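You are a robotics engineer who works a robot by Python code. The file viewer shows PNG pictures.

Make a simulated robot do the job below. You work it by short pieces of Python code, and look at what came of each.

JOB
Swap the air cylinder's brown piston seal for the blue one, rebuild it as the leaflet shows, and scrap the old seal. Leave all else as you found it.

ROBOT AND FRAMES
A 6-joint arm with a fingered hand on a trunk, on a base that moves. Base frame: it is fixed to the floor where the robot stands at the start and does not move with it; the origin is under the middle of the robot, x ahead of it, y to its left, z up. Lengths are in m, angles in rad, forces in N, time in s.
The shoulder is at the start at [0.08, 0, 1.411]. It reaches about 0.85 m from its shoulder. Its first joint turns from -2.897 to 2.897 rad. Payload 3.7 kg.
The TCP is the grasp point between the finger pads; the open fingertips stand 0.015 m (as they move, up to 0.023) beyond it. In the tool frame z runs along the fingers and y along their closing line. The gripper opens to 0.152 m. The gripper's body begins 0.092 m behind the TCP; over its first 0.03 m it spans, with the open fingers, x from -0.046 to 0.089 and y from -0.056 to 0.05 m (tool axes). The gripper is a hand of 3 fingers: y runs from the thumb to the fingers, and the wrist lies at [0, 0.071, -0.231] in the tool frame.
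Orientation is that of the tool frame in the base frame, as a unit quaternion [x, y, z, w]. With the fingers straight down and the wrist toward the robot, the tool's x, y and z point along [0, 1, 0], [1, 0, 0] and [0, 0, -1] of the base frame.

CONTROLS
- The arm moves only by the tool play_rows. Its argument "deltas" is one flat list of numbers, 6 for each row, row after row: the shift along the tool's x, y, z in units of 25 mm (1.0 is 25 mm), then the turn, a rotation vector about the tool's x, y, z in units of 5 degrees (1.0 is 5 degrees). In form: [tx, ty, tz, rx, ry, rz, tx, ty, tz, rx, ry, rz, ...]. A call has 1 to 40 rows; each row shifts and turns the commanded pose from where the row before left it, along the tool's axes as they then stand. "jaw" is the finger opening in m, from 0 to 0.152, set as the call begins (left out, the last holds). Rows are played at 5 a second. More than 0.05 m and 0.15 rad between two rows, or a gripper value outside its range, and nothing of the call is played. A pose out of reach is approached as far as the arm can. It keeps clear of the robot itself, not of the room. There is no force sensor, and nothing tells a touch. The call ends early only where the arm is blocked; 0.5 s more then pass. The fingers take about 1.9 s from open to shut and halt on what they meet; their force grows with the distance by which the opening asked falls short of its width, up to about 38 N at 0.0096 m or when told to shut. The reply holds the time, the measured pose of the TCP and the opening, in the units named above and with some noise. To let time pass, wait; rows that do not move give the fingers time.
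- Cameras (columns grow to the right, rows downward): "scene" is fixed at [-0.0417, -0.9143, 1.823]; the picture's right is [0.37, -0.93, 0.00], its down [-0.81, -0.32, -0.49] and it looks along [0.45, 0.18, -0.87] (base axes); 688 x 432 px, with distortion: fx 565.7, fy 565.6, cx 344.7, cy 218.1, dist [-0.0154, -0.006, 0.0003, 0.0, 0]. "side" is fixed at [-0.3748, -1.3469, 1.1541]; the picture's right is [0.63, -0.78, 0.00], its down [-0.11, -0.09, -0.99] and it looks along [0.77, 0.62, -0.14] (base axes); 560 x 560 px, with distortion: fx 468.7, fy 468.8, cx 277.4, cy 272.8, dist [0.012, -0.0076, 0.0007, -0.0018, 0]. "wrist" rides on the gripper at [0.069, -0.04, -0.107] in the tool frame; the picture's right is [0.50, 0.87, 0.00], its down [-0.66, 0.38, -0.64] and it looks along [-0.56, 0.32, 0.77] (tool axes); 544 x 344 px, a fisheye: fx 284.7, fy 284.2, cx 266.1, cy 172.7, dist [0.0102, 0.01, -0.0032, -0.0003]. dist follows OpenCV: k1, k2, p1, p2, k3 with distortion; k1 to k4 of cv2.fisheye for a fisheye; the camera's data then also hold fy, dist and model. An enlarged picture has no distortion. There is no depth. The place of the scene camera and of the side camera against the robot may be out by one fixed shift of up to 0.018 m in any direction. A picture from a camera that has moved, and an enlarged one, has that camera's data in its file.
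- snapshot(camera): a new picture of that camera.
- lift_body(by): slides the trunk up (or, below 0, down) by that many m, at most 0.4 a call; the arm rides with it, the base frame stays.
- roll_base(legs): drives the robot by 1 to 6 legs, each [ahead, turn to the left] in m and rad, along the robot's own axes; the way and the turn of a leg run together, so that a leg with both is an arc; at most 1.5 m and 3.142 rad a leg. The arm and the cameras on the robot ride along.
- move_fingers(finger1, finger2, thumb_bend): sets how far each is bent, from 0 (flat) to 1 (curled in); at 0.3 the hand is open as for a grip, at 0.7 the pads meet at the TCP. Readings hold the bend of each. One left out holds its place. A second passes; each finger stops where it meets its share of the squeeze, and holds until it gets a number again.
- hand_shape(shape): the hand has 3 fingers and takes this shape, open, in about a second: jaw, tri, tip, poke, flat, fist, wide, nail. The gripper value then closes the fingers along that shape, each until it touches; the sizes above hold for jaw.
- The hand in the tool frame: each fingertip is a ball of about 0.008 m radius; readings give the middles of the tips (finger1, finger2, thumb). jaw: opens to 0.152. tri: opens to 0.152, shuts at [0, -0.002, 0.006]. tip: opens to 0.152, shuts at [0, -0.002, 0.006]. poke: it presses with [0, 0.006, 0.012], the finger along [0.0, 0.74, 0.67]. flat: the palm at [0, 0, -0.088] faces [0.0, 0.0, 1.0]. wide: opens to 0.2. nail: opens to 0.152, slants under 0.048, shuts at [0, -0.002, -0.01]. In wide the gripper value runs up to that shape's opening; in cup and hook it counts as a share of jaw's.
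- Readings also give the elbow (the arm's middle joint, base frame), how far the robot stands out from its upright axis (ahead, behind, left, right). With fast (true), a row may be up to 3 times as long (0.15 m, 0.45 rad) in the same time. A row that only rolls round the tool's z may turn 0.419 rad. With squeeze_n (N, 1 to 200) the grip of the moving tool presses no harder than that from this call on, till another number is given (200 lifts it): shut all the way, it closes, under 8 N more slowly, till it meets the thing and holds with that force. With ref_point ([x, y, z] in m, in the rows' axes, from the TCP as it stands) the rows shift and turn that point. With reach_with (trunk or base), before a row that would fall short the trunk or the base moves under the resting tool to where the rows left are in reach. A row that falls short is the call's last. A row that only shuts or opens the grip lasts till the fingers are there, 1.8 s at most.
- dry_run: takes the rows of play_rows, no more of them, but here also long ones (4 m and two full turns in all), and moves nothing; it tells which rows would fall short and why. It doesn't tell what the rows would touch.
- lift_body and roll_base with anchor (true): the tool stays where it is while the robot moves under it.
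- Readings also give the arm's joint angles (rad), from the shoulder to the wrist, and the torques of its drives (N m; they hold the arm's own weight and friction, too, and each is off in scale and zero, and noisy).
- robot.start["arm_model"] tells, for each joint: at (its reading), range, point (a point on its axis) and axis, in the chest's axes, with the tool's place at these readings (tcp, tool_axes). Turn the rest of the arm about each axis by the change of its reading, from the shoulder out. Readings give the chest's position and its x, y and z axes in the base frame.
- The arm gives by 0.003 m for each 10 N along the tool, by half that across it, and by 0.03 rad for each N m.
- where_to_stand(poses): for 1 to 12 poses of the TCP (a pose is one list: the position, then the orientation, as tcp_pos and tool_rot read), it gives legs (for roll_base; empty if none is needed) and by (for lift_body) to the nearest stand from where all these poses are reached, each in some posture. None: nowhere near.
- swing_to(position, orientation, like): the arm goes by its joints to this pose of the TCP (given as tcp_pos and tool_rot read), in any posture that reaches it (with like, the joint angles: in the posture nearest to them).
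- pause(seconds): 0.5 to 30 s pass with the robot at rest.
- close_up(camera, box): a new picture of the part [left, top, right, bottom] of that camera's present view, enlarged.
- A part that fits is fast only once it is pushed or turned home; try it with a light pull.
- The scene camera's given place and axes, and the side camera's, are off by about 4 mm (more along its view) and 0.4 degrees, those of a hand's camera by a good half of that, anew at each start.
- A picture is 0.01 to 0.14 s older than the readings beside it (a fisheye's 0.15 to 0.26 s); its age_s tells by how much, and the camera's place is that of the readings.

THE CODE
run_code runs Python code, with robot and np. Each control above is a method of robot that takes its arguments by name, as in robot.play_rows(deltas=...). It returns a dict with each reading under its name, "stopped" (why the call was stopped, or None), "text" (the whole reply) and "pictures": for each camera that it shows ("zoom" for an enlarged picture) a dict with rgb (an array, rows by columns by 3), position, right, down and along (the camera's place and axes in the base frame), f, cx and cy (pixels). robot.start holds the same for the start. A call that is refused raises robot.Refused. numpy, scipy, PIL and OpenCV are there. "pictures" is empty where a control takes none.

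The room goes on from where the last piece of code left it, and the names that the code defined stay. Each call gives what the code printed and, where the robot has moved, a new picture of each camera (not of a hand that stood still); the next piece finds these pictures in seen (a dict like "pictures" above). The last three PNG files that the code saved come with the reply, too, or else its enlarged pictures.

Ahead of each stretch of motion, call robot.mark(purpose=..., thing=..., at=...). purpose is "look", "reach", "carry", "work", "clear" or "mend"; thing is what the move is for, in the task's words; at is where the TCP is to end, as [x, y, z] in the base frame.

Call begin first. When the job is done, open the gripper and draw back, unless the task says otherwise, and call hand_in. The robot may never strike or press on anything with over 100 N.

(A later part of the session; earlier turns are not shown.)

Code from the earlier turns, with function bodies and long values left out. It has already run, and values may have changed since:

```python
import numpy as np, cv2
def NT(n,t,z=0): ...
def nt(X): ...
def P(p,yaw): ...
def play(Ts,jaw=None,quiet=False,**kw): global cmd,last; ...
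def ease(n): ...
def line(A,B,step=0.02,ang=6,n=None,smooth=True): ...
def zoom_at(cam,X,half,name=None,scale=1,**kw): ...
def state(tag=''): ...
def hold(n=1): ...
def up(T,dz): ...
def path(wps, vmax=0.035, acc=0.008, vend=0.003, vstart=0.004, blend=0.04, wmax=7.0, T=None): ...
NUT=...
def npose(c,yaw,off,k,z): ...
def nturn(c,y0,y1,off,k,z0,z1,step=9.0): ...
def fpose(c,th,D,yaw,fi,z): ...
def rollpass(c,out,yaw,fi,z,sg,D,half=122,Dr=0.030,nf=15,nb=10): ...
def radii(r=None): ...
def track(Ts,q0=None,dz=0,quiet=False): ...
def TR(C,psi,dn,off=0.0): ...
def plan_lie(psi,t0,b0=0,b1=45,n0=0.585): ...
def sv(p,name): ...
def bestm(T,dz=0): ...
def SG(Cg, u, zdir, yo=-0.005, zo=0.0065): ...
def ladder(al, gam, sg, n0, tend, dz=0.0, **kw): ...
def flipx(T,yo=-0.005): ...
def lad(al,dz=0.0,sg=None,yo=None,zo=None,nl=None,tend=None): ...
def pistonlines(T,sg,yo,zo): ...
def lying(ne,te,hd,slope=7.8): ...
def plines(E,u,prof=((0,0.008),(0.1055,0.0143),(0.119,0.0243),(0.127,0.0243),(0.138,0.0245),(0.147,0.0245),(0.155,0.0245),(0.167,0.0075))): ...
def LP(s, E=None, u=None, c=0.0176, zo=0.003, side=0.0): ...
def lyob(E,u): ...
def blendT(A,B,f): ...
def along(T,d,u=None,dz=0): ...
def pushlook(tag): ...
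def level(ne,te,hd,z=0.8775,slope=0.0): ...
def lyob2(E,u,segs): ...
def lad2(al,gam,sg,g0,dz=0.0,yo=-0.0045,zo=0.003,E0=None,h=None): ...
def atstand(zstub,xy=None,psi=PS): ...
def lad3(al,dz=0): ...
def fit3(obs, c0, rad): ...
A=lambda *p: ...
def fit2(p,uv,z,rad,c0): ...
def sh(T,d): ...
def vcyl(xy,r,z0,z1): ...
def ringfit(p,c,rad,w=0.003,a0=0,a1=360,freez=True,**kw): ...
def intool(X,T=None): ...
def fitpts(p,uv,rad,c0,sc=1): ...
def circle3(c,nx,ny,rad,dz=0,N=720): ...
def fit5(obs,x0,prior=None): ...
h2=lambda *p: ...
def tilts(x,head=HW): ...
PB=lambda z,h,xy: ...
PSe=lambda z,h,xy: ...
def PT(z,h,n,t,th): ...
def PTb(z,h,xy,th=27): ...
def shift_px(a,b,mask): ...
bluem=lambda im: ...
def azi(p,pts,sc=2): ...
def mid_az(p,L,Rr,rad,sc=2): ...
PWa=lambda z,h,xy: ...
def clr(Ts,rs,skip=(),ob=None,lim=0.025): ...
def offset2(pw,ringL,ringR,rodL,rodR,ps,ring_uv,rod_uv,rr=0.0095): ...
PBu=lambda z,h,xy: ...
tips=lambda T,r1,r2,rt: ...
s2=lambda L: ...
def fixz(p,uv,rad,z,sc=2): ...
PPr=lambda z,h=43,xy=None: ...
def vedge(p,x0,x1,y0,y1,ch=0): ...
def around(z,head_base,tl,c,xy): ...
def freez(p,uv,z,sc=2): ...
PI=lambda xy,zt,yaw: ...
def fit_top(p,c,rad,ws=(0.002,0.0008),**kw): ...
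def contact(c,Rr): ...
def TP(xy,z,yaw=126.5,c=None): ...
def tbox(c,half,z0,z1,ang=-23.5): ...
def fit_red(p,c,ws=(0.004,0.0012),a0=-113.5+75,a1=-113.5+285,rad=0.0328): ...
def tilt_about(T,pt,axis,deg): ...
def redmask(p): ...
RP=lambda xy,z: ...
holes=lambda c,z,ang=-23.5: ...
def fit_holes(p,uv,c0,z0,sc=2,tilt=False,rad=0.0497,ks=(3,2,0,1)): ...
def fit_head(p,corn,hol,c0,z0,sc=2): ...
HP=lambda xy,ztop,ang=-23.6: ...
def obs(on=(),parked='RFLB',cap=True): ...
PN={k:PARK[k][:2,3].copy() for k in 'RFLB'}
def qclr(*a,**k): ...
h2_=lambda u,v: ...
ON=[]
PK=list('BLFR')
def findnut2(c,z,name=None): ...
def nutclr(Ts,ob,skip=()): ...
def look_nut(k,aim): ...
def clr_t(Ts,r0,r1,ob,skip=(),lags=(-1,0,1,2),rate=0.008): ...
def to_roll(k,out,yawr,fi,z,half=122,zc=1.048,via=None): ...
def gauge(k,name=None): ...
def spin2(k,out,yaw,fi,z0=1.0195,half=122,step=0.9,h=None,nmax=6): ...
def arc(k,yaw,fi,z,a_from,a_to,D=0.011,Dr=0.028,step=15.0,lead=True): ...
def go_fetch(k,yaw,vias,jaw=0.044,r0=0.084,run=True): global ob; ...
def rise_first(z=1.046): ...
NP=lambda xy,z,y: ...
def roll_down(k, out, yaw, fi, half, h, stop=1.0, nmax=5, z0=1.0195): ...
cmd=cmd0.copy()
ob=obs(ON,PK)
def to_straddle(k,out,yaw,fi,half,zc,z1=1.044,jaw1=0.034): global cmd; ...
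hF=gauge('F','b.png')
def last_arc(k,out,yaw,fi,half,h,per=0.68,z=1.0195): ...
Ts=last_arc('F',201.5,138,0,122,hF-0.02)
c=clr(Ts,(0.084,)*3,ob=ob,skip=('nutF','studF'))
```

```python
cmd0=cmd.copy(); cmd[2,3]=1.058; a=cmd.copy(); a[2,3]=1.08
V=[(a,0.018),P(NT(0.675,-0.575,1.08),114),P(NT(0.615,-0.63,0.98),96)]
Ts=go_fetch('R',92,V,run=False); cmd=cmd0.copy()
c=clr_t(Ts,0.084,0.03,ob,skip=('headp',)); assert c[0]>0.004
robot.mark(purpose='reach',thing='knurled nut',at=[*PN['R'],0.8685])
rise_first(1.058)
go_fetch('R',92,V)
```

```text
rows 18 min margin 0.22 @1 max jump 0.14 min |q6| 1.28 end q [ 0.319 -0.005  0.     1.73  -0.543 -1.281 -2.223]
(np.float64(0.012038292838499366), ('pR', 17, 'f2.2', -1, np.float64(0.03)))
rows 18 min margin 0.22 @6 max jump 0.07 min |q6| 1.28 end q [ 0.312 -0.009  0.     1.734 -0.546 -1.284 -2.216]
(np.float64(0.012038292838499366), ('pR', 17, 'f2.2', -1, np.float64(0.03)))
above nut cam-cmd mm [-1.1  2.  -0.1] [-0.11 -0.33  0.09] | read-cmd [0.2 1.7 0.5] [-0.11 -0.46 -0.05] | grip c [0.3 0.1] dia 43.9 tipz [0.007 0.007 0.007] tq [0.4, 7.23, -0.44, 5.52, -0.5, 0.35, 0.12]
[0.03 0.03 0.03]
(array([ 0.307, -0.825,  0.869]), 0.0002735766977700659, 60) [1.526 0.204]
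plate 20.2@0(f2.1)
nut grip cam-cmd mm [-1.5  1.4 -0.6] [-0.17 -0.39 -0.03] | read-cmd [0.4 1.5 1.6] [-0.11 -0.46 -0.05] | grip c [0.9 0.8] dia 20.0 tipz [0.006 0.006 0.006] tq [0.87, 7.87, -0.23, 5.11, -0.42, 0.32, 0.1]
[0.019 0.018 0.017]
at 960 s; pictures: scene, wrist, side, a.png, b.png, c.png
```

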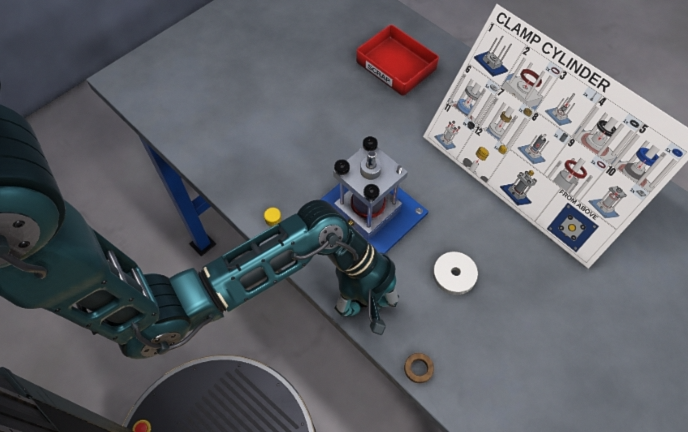

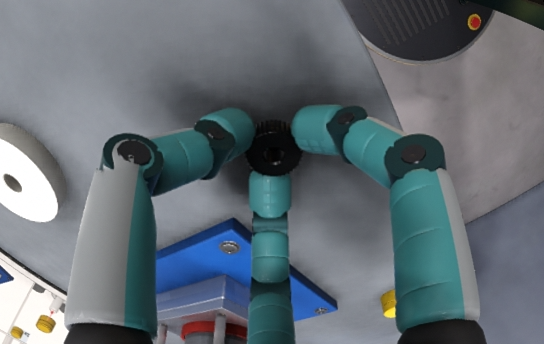

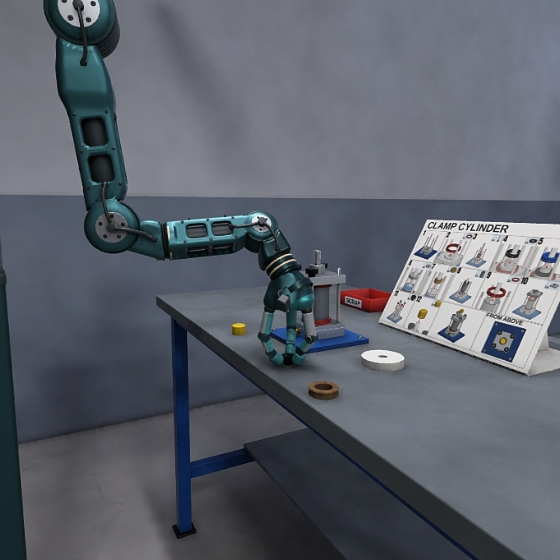

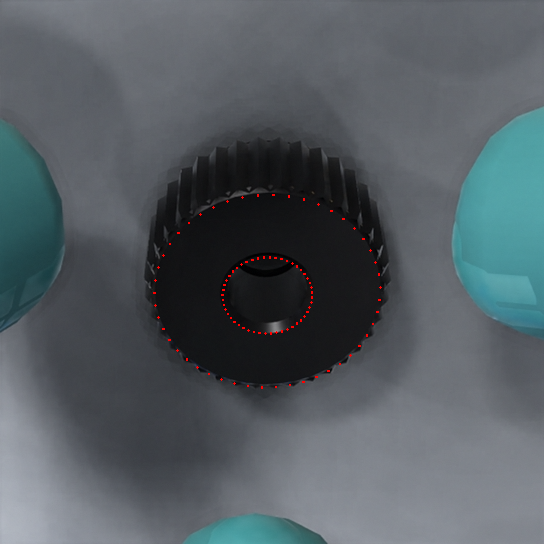

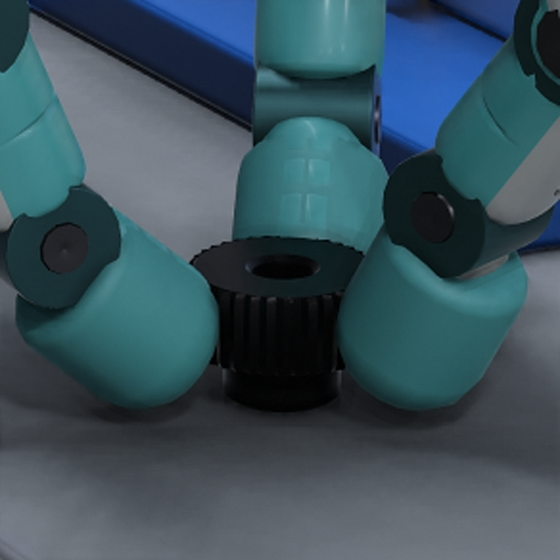

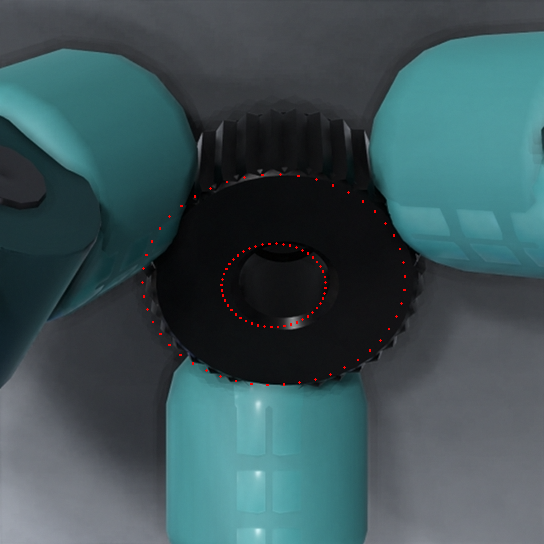

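```python
k='R'; yw=136; cn=np.array([0.0009,0.0011]); PK.remove('R'); ob=obs(ON,PK)
aim=NUT[k][:2]+np.array([0.0016,-0.0005])
E=NP(aim,1.0385,yw)
Ts=path([(up(cmd,0.03),0.016),P(NT(0.66,-0.625,0.99),110),P(NT(0.745,-0.585,1.056),128),(up(E,0.014),0.02),(E,0.01)],vmax=0.03,vstart=0.004,blend=[0.015,0.04,0.025,0.008])
m=track(Ts); c=clr(Ts[1:],(0.019,)*3,ob=ob,skip=('table',)); nc=nutclr(Ts,ob,skip=('table','studR')); print(nc)
assert m>0.03 and c>0.003 and min(list(nc.values())+[99])>5
robot.mark(purpose='carry',thing='knurled nut',at=[*NUT[k][:2],1.022])
play(Ts,quiet=True); state('over stud'); print(radii())
_=look_nut(k,aim)
```

```text
rows 16 min margin 0.13 @13 max jump 0.11 min |q6| 1.24 end q [ 0.117  0.466  0.     1.634 -0.202 -1.429 -2.868]
nutF 8.0@7(f2.2)  rod 8.8@11(f2.1)  studR 9.2@14(f1.2)  boss 13.6@14(f2.2)  studF 17.8@7(f2.2)  headp 18.1@14(f2.2)
{'headp': 13.9}
over stud cam-cmd mm [ 0.2 -1.3  0.3] [ 0.11 -0.18  0.21] | read-cmd [ 0.3 -1.3  0.9] [ 0.3  -0.12  0.16] | grip c [0.9 0.8] dia 20.0 tipz [0.006 0.006 0.006] tq [1.23, 15.26, 0.04, 4.7, -0.15, 0.81, 0.16]
[0.019 0.018 0.017]
at 964 s; pictures: scene, wrist, side, a.png, b.png, c.png
```

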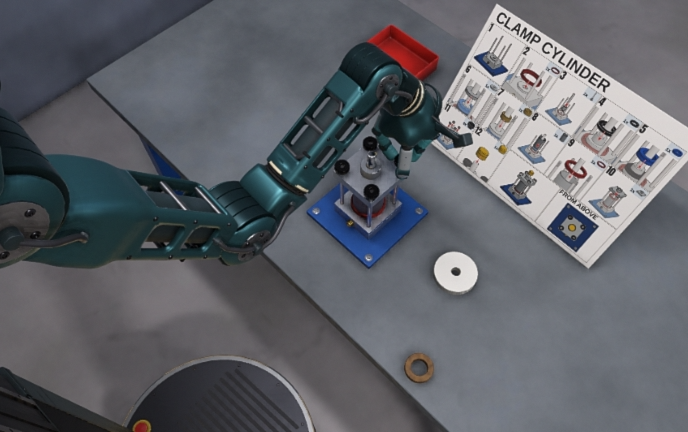

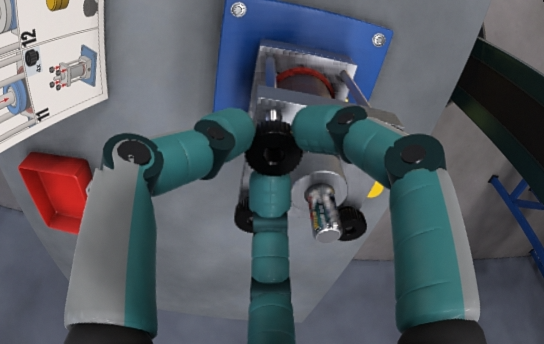

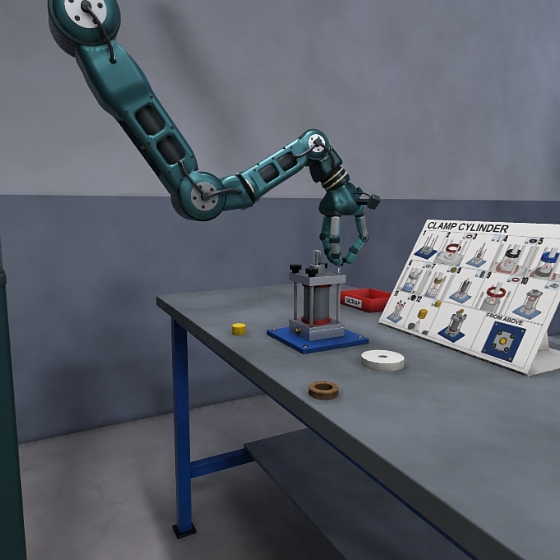

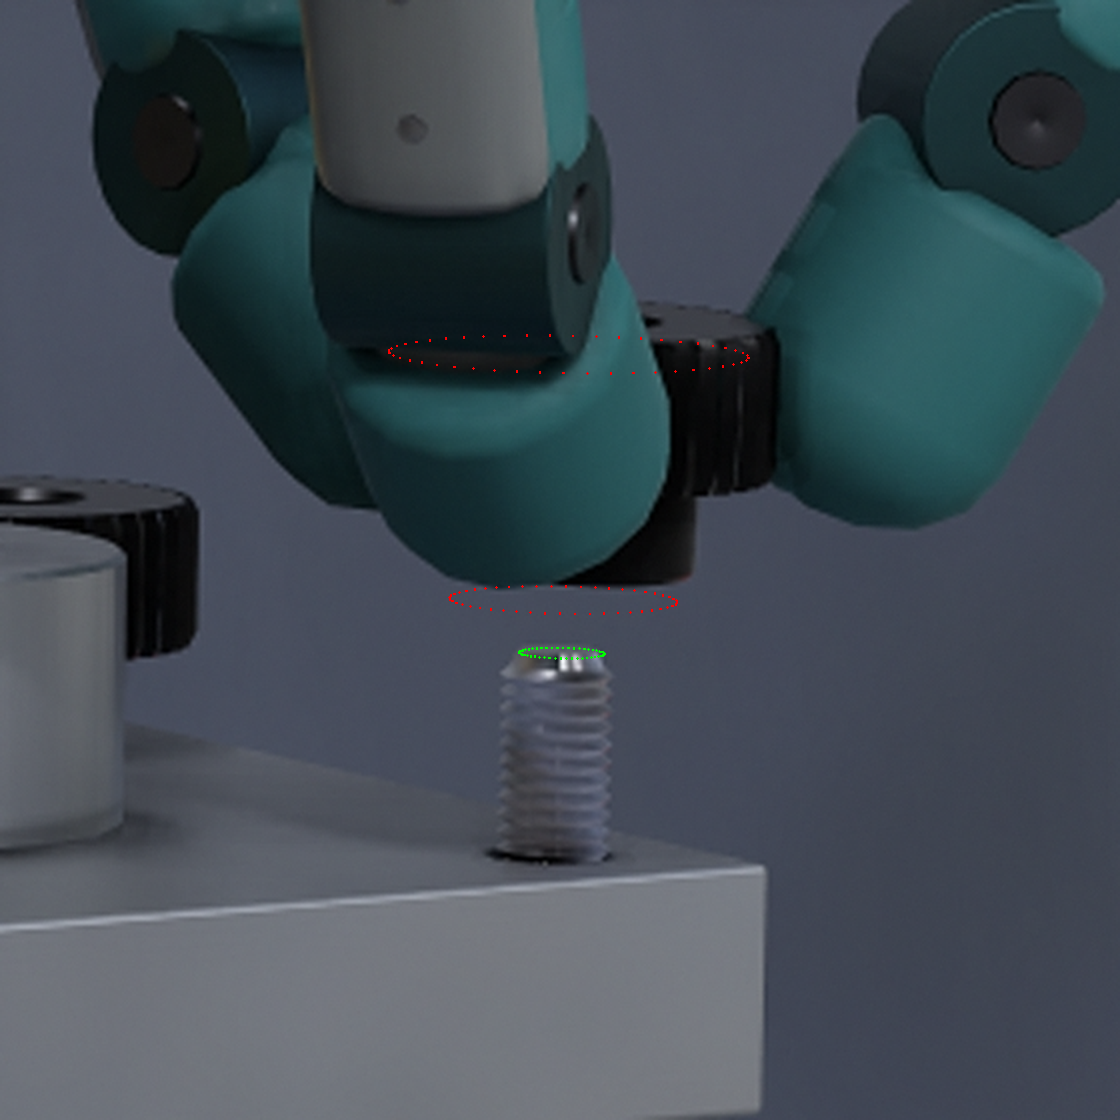

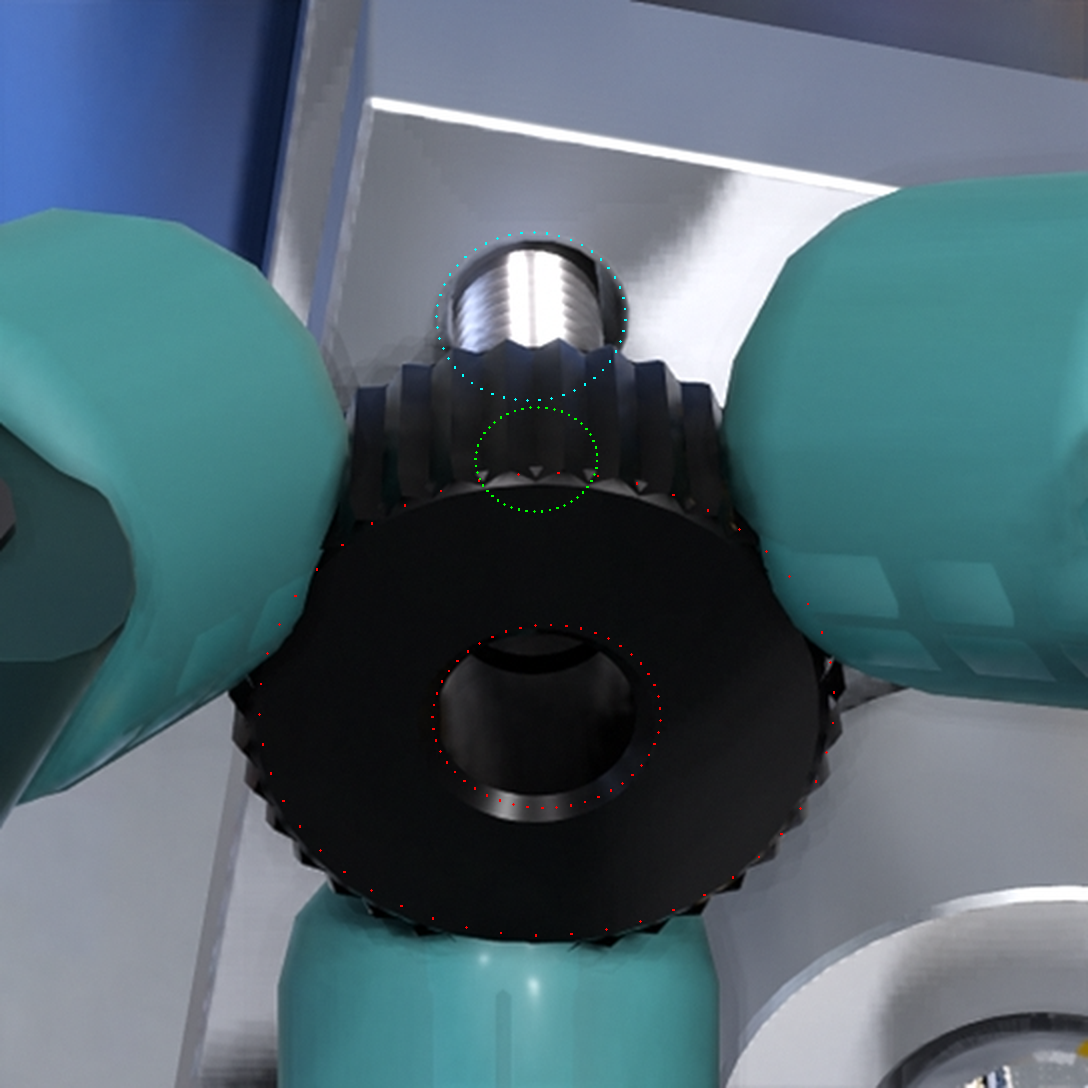

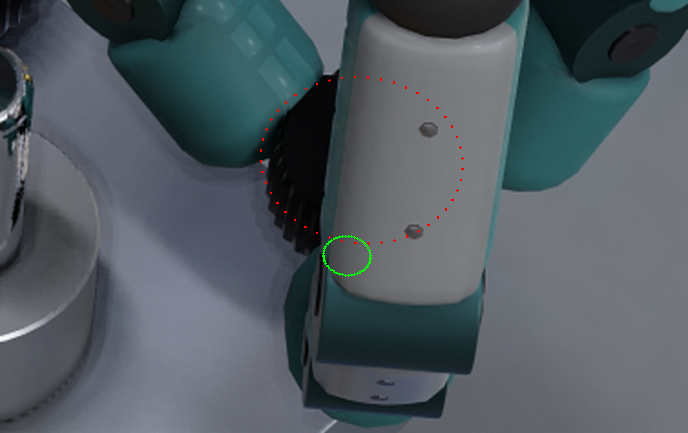

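```python
aim=aim+np.array([0.0,0.0015])
play(line(cmd,NP(aim,1.0340,yw),n=3),quiet=True); state('near stud')
_=look_nut(k,aim)
```

```text
near stud cam-cmd mm [-2.   0.9  1.1] [ 0.29 -0.13  0.06] | read-cmd [-0.2 -1.5  1.9] [ 0.3  -0.12  0.16] | grip c [0.9 0.8] dia 20.0 tipz [0.006 0.006 0.006] tq [1.03, 15.34, -0.29, 4.66, -0.2, 0.69, 0.12]
at 965 s; pictures: scene, wrist, side, a.png, b.png, c.png
```

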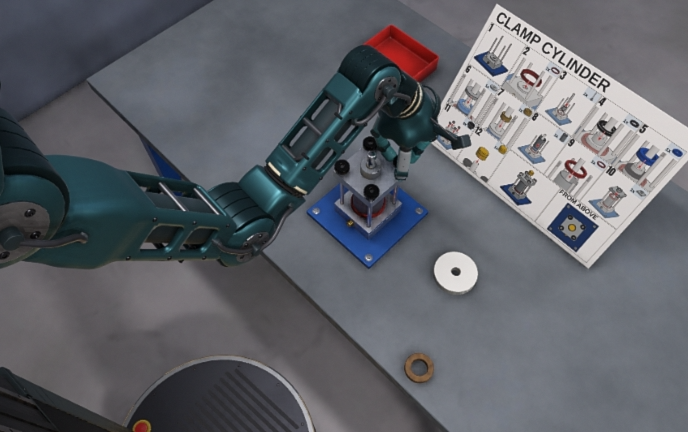

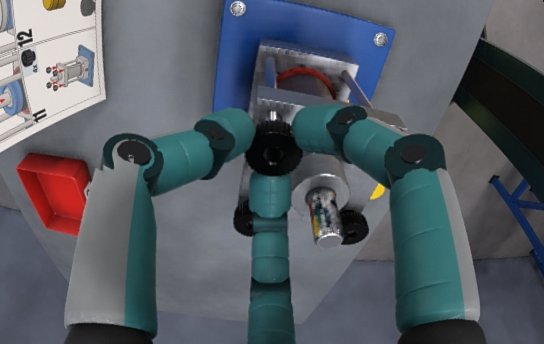

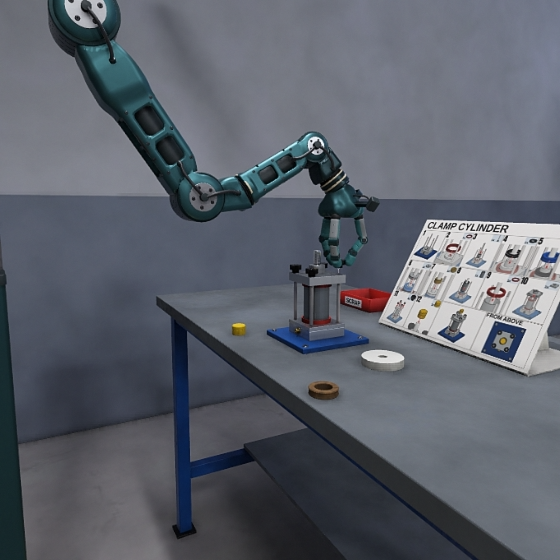

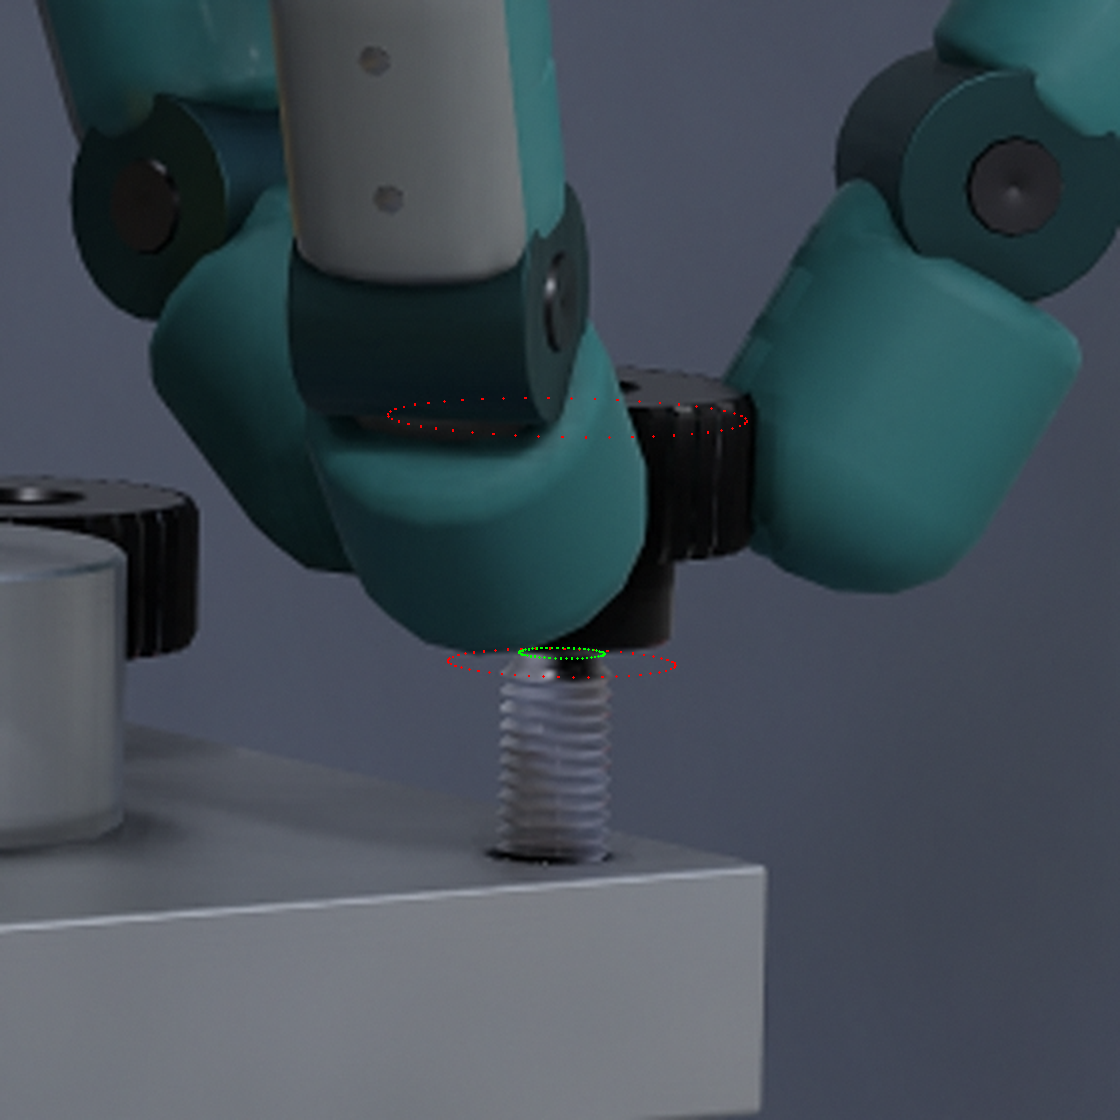

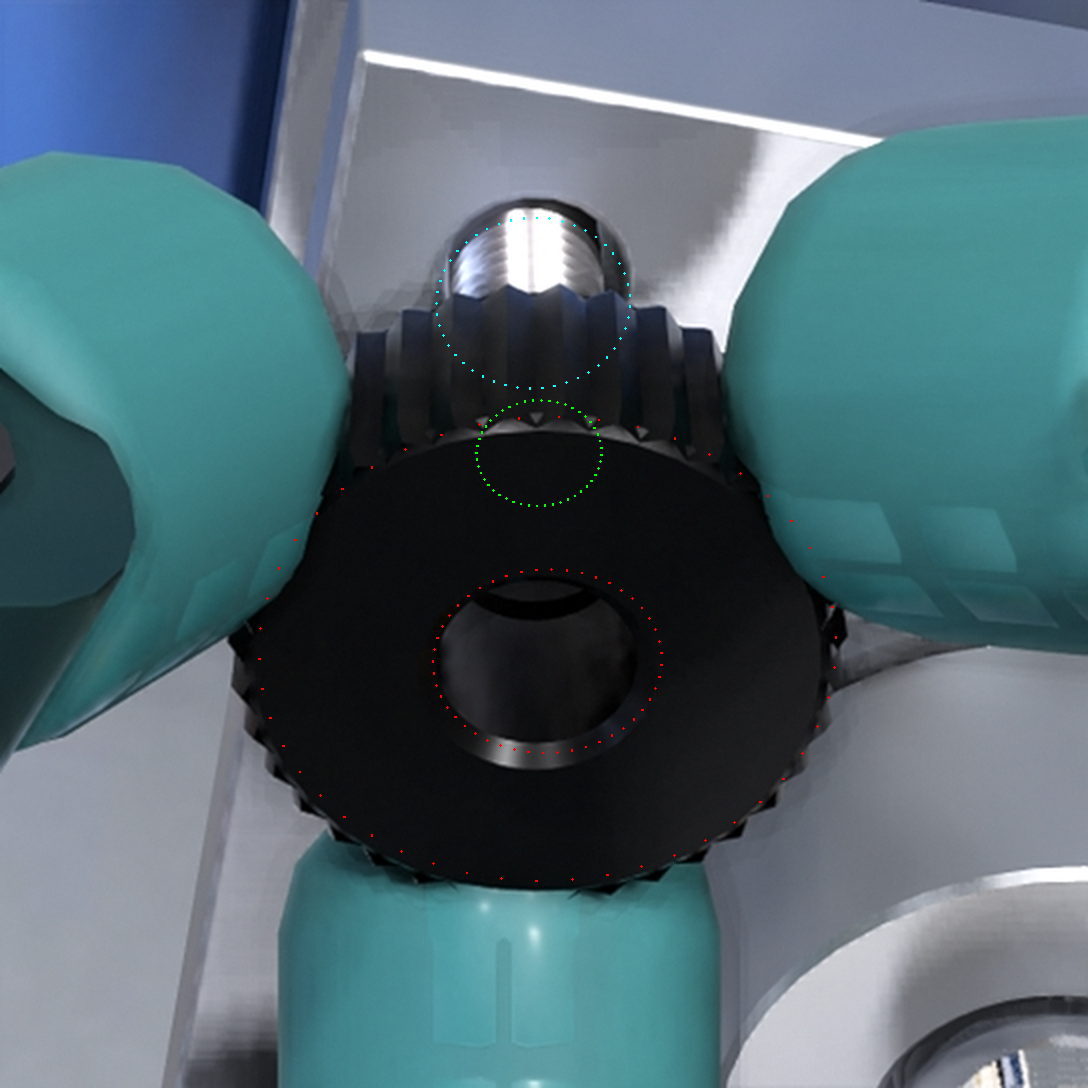

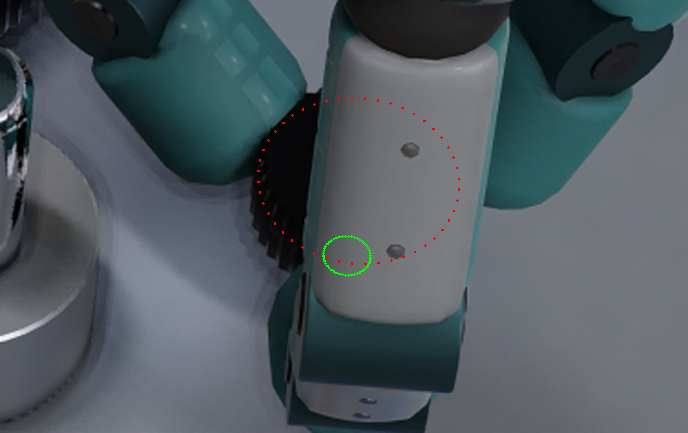

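```python
play(line(cmd,NP(aim,1.0218,yw),n=5),quiet=True); state('on stud'); g=gauge(k,'d.png'); print(g)
pd=zoom_at('side',[*NUT[k][:2],1.018],16,'a.png',circ=[([*NUT[k][:2],1.0221+0.00375],0.0126),([*NUT[k][:2],1.0046+0.00375],0.008)])
Ts=[NP(aim,1.0218-0.0005*s,yw+s*(111.5-yw)) for s in ease(5)]
c=clr(Ts,(0.019,0.018,0.017),ob=ob,skip=('studR','headp')); print(track(Ts))
```

```text
on stud cam-cmd mm [-1.1 -0.6  2.3] [ 0.25 -0.03  0.14] | read-cmd [0.2 0.9 1.4] [ 0.3  -0.12  0.16] | grip c [0.2 1.3] dia 20.8 tipz [0.006 0.006 0.006] tq [1.01, 15.29, -0.16, 5.6, -0.25, 0.75, 0.08]
3.78
boss 8.0@0(f2.2)  nutB 13.2@1(f2.1)  rod 14.0@0(f2.1)  nutF 17.6@4(f1.1)  studB 23.2@1(f2.1)
rows 5 min margin 0.21 @0 max jump 0.11 min |q6| 1.39 end q [ 0.057  0.49   0.     1.522 -0.482 -1.494 -2.431]
0.21381856875035554
at 966 s; pictures: scene, wrist, side, d.png, a.png
```

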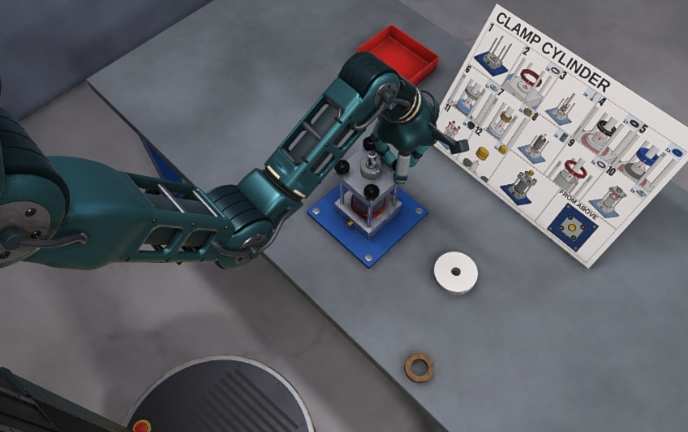

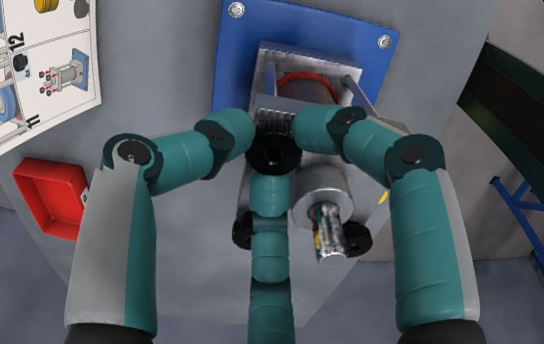

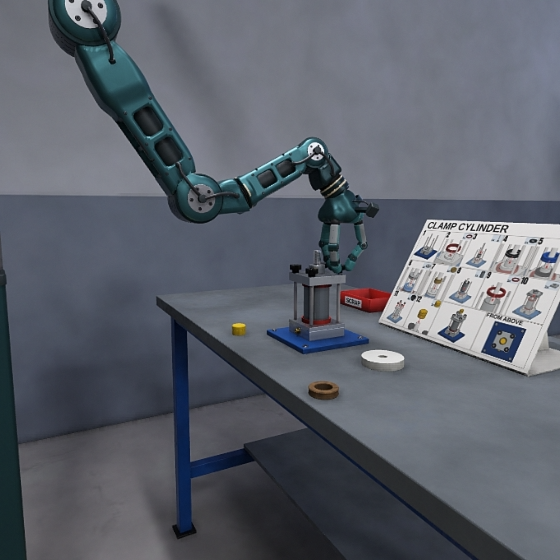

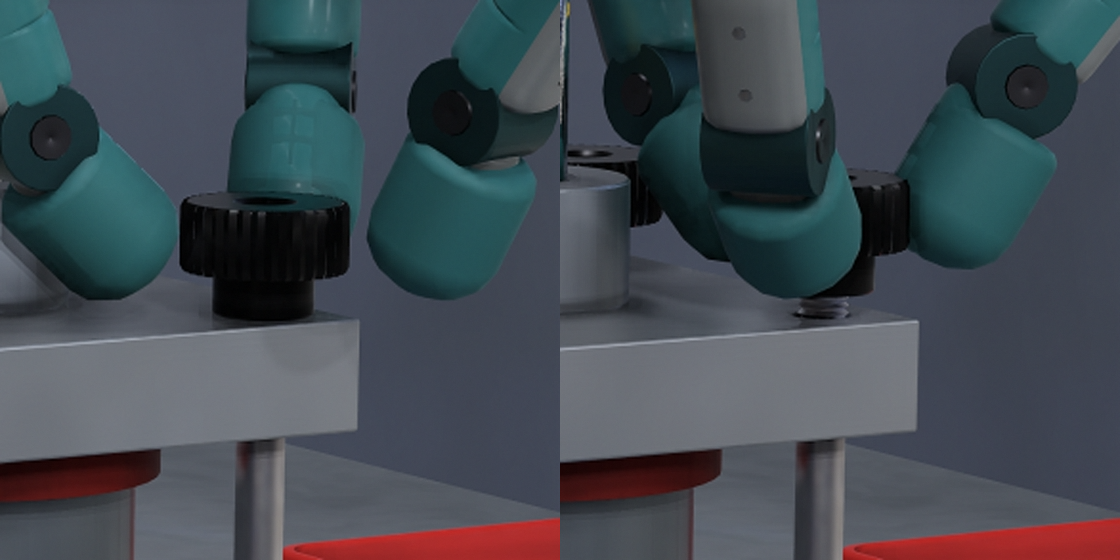

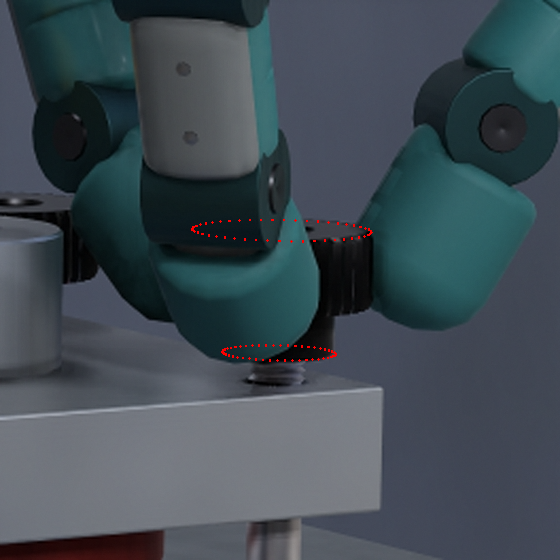

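```python
robot.mark(purpose='work',thing='knurled nut',at=[*NUT[k][:2],1.0215])
play(Ts,quiet=True); state('started'); print(gauge(k,'a.png'),radii())
ON.append('R'); ob=obs(ON,PK)
for yawr in (100,105,111.5,118,124):
    Ts=rollpass(NUT['R'],291.5,yawr,2,1.0205,-1,0.011,half=122,nf=14,nb=9)
    print(yawr,round(track(Ts,quiet=True),2)); c=clr(Ts,(0.084,)*3,ob=ob,skip=('nutR','studR'))
```

```text
started cam-cmd mm [-1.   1.2  1.5] [ 0.12 -0.2  -0.2 ] | read-cmd [0.9 0.4 2.6] [ 0.06 -0.34 -0.18] | grip c [0.2 1.3] dia 20.8 tipz [0.006 0.006 0.006] tq [1.24, 16.8, -0.19, 5.02, -0.54, 0.53, 0.17]
3.7 [0.019 0.019 0.017]
100 0.24
headp 1.9@0(ft.2)  nutL 5.7@23(f1.2)  rod 13.3@16(ft.1)  boss 13.7@26(ft.2)  studL 15.9@23(f1.2)  nutB 16.9@26(ft.2)  nutF 19.9@17(ft.2)
105 0.28
headp 1.9@0(ft.2)  nutL 13.3@23(f1.2)  rod 13.5@16(ft.1)  boss 13.5@26(ft.2)  nutB 17.0@26(ft.2)  nutF 19.7@17(ft.2)  studL 23.5@23(f1.2)
111.5 0.33
headp 1.9@0(ft.2)  boss 13.3@26(ft.2)  rod 13.9@16(ft.1)  nutB 17.2@26(ft.2)  nutF 19.4@17(ft.2)  nutL 22.2@19(f2.2)
118 0.37
headp 1.9@0(ft.2)  boss 13.1@26(ft.2)  rod 13.4@0(ft.1)  nutL 13.5@20(f2.2)  nutB 17.5@26(ft.2)  nutF 19.2@17(ft.2)  studL 23.6@20(f2.2)
124 0.35
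headp 1.9@0(ft.2)  nutL 4.1@20(f2.2)  boss 12.9@26(ft.2)  rod 13.1@0(ft.1)  studL 14.3@20(f2.2)  nutB 17.7@26(ft.2)  nutF 19.1@17(ft.2)
at 968 s; pictures: scene, wrist, side, a.png
```

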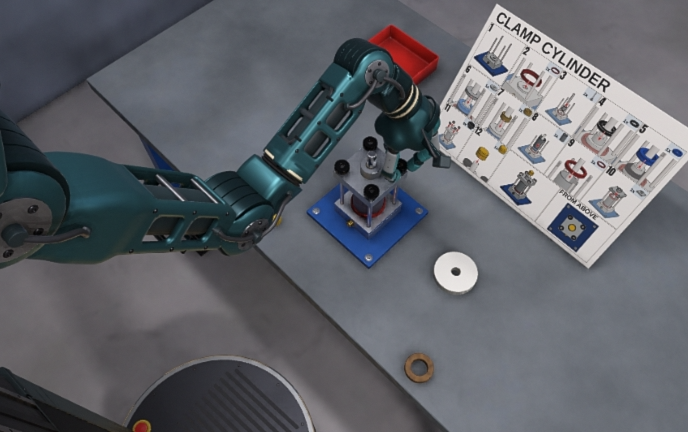

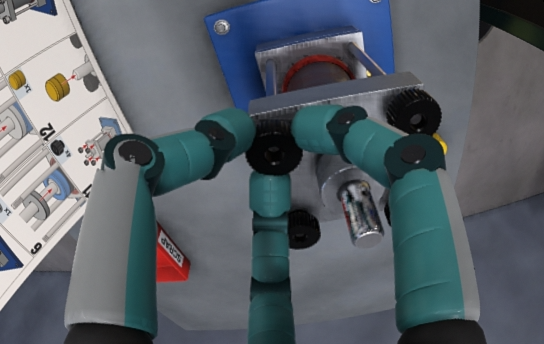

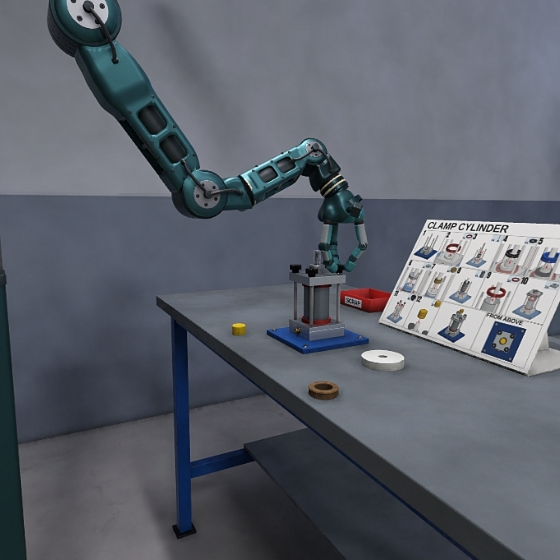

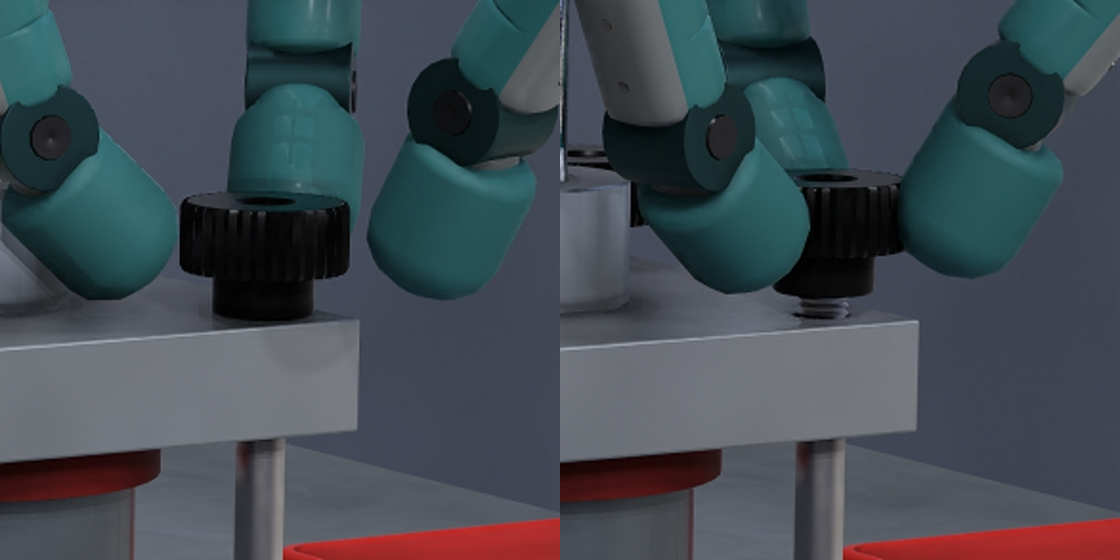

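```python
for zc in (1.05,1.062,1.074):
    try:
        to_straddle('R',291.5,111.5,2,122,zc); break
    except AssertionError: print('not',zc)
else: raise RuntimeError('no way')
robot.mark(purpose='work',thing='knurled nut',at=[*NUT['R'][:2],1.02])
hR=roll_down('R',291.5,111.5,2,122,3.7,stop=1.1)
```

```text
rows 13 min margin 0.28 @9 max jump 0.04 min |q6| 1.49 end q [-0.161  0.367  0.     1.732 -0.583 -1.667 -2.309]
(np.float64(0.012128964231311577), ('nutB', 0, 'f2.1', -1, np.float64(0.025))) (np.float64(0.0026746841223082816), ('rod', 2, 'f1.2', 2, np.float64(0.033)))
straddle cam-cmd mm [-0.6  1.1  1.6] [ 0.01 -0.07 -0.19] | read-cmd [0.9 0.  1.5] [ 0.25 -0.07 -0.18] | grip c [-0.  -0.1] dia 153.0 tipz [0.005 0.006 0.005] tq [0.9, 12.83, 0.1, 5.0, -0.4, 0.49, 0.1]
[0.084 0.084 0.085] 3.7
976.4 rise 2.87
982.7 rise 2.1
989.1 rise 1.39
995.5 rise 0.53
at 996 s; pictures: scene, wrist, side, d.png, b.png
```

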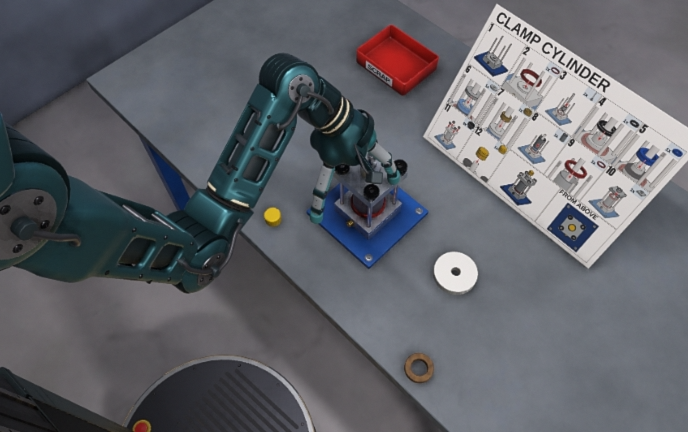

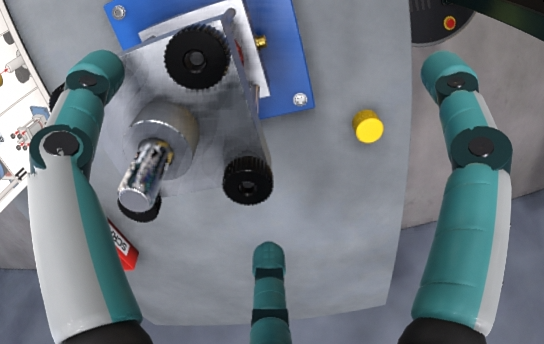

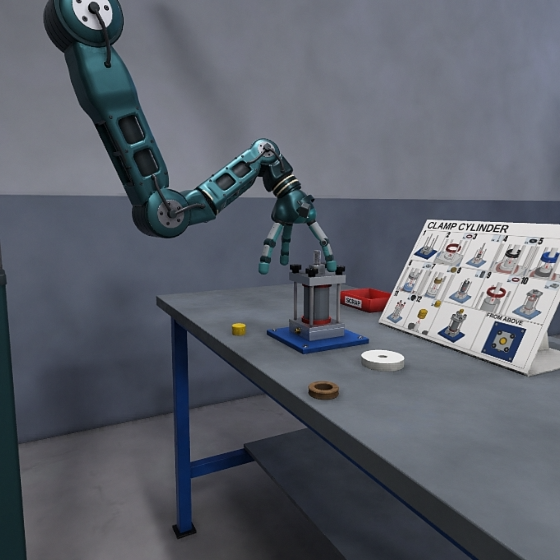

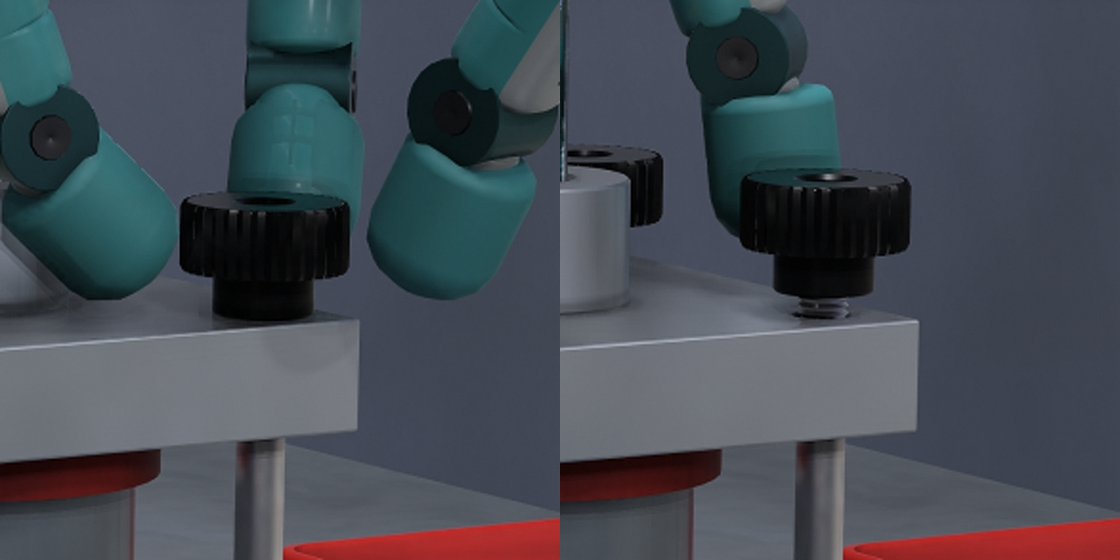

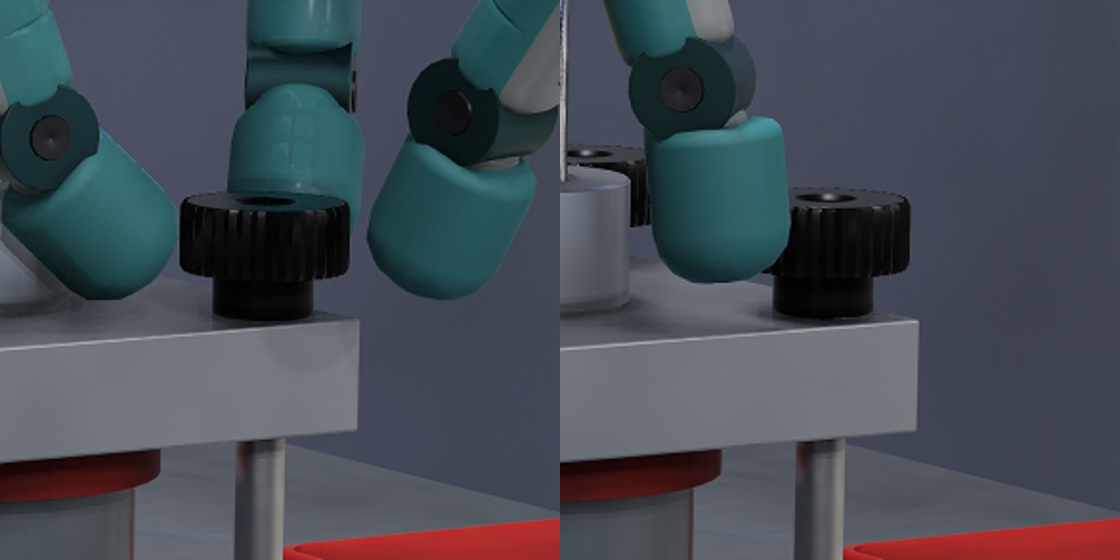

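```python
Ts=last_arc('R',291.5,111.5,2,122,hR-0.02,per=0.8); print(len(Ts),track(Ts)); c=clr(Ts,(0.084,)*3,ob=ob,skip=('nutR','studR'))
assert c>0.0005
play(Ts,quiet=True); print({q:gauge(q) for q in 'FBL'},gauge('R','b.png')); state('rolled')
# clearances for the tightening strokes
TG={'R':(0,0.005,141.5,80.5,0.039),'F':(2,0.005,138.5,110.5,0.039),'L':(1,0.006,150.5,134,0.035),'B':(1,0.004,110,68,0.039)}
for q,(kk,off,y0,y1,jw) in TG.items():
    Ts=[npose(NUT[q],y0,off,kk,1.0222)]+nturn(NUT[q],y0,y1,off,kk,1.0222,1.0222)
    cc=(np.linalg.inv(Ts[0])@np.r_[NUT[q][:2],1.02,1])[:2]
    print(q,np.round(cc*1000,1),np.round(contact(cc,0.0195)*1000,1),round(track(Ts,quiet=True),3)); clr(Ts,tuple(contact(cc,0.0195)),ob=ob,skip=('nut'+q,'stud'+q)); clr([Ts[0],Ts[-1]],(jw/2+0.008,)*3,ob=ob,skip=('stud'+q,))
```

```text
rows 22 min margin 0.33 @21 max jump 0.06 min |q6| 1.59 end q [-0.089  0.26   0.     1.892 -0.553 -1.678 -2.39 ]
22 0.32902259146350454
headp 0.9@9(ft.2)  boss 13.8@21(ft.2)  rod 14.0@20(ft.1)  nutF 19.0@21(ft.2)  nutL 22.2@1(f2.2)
{'F': -0.01, 'B': 0.05, 'L': 0.13} -0.06
rolled cam-cmd mm [-0.3  0.1  2.4] [ 0.03 -0.32 -0.12] | read-cmd [2.  0.  2.4] [ 0.16 -0.2  -0.18] | grip c [-0.   0.4] dia 152.4 tipz [0.005 0.006 0.006] tq [1.12, 12.33, -0.15, 4.45, -0.35, 0.44, 0.09]
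R [-0.  5.] [21.5 21.5 14.5] 0.041
headp 1.1@0(f2.2)  boss 5.2@8(f1.2)  rod 8.6@8(f1.1)  nutF 14.6@7(f1.1)  nutB 14.6@1(f2.1)  studF 24.7@7(f1.1)  studB 24.7@1(f2.1)
headp 2.2@0(f2.2)  boss 3.7@1(f1.2)  nutR 3.9@0(f2.2)  rod 8.6@1(f1.1)  nutB 12.1@0(f2.1)  nutF 12.2@1(f1.1)  studB 21.8@0(f2.1)  studF 21.9@1(f1.1)
F [-4.3 -2.5] [14.5 21.5 21.5] 0.06
headp 1.1@0(ft.2)  boss 5.2@4(f2.2)  rod 8.6@4(f2.1)  nutL 14.5@3(f2.1)  nutR 19.6@0(ft.1)  studL 24.6@3(f2.1)
headp 2.2@0(f2.2)  boss 3.7@1(f2.2)  nutF 3.9@1(f2.2)  rod 8.6@1(f2.1)  nutL 12.1@1(f2.1)  nutR 16.9@0(ft.1)  studL 21.8@1(f2.1)
L [ 5.2 -3. ] [21.8 13.5 21.8] 0.04
headp 1.1@0(ft.2)  boss 3.1@3(ft.2)  rod 4.7@3(ft.1)  nutB 14.6@1(ft.1)  studB 24.7@1(ft.1)
headp 1.4@0(ft.2)  boss 1.6@1(ft.2)  nutL 1.6@1(f1.2)  rod 4.4@1(ft.1)  nutB 12.4@0(ft.1)  studB 22.3@0(ft.1)
B [ 3.5 -2. ] [21.2 15.5 21.2] 0.11
headp 1.2@3(ft.2)  boss 5.5@0(f1.2)  rod 9.4@0(f1.1)  nutL 14.4@1(f1.1)  nutR 14.9@6(ft.1)  studL 24.4@1(f1.1)  studR 25.0@6(ft.1)
headp 2.2@0(f1.2)  boss 4.1@0(f1.2)  nutB 4.2@1(f1.2)  rod 9.4@0(f1.1)  nutR 11.4@1(ft.1)  nutL 11.7@0(f1.1)  studR 21.1@1(ft.1)  studL 21.3@0(f1.1)
at 1001 s; pictures: scene, wrist, side, b.png
```

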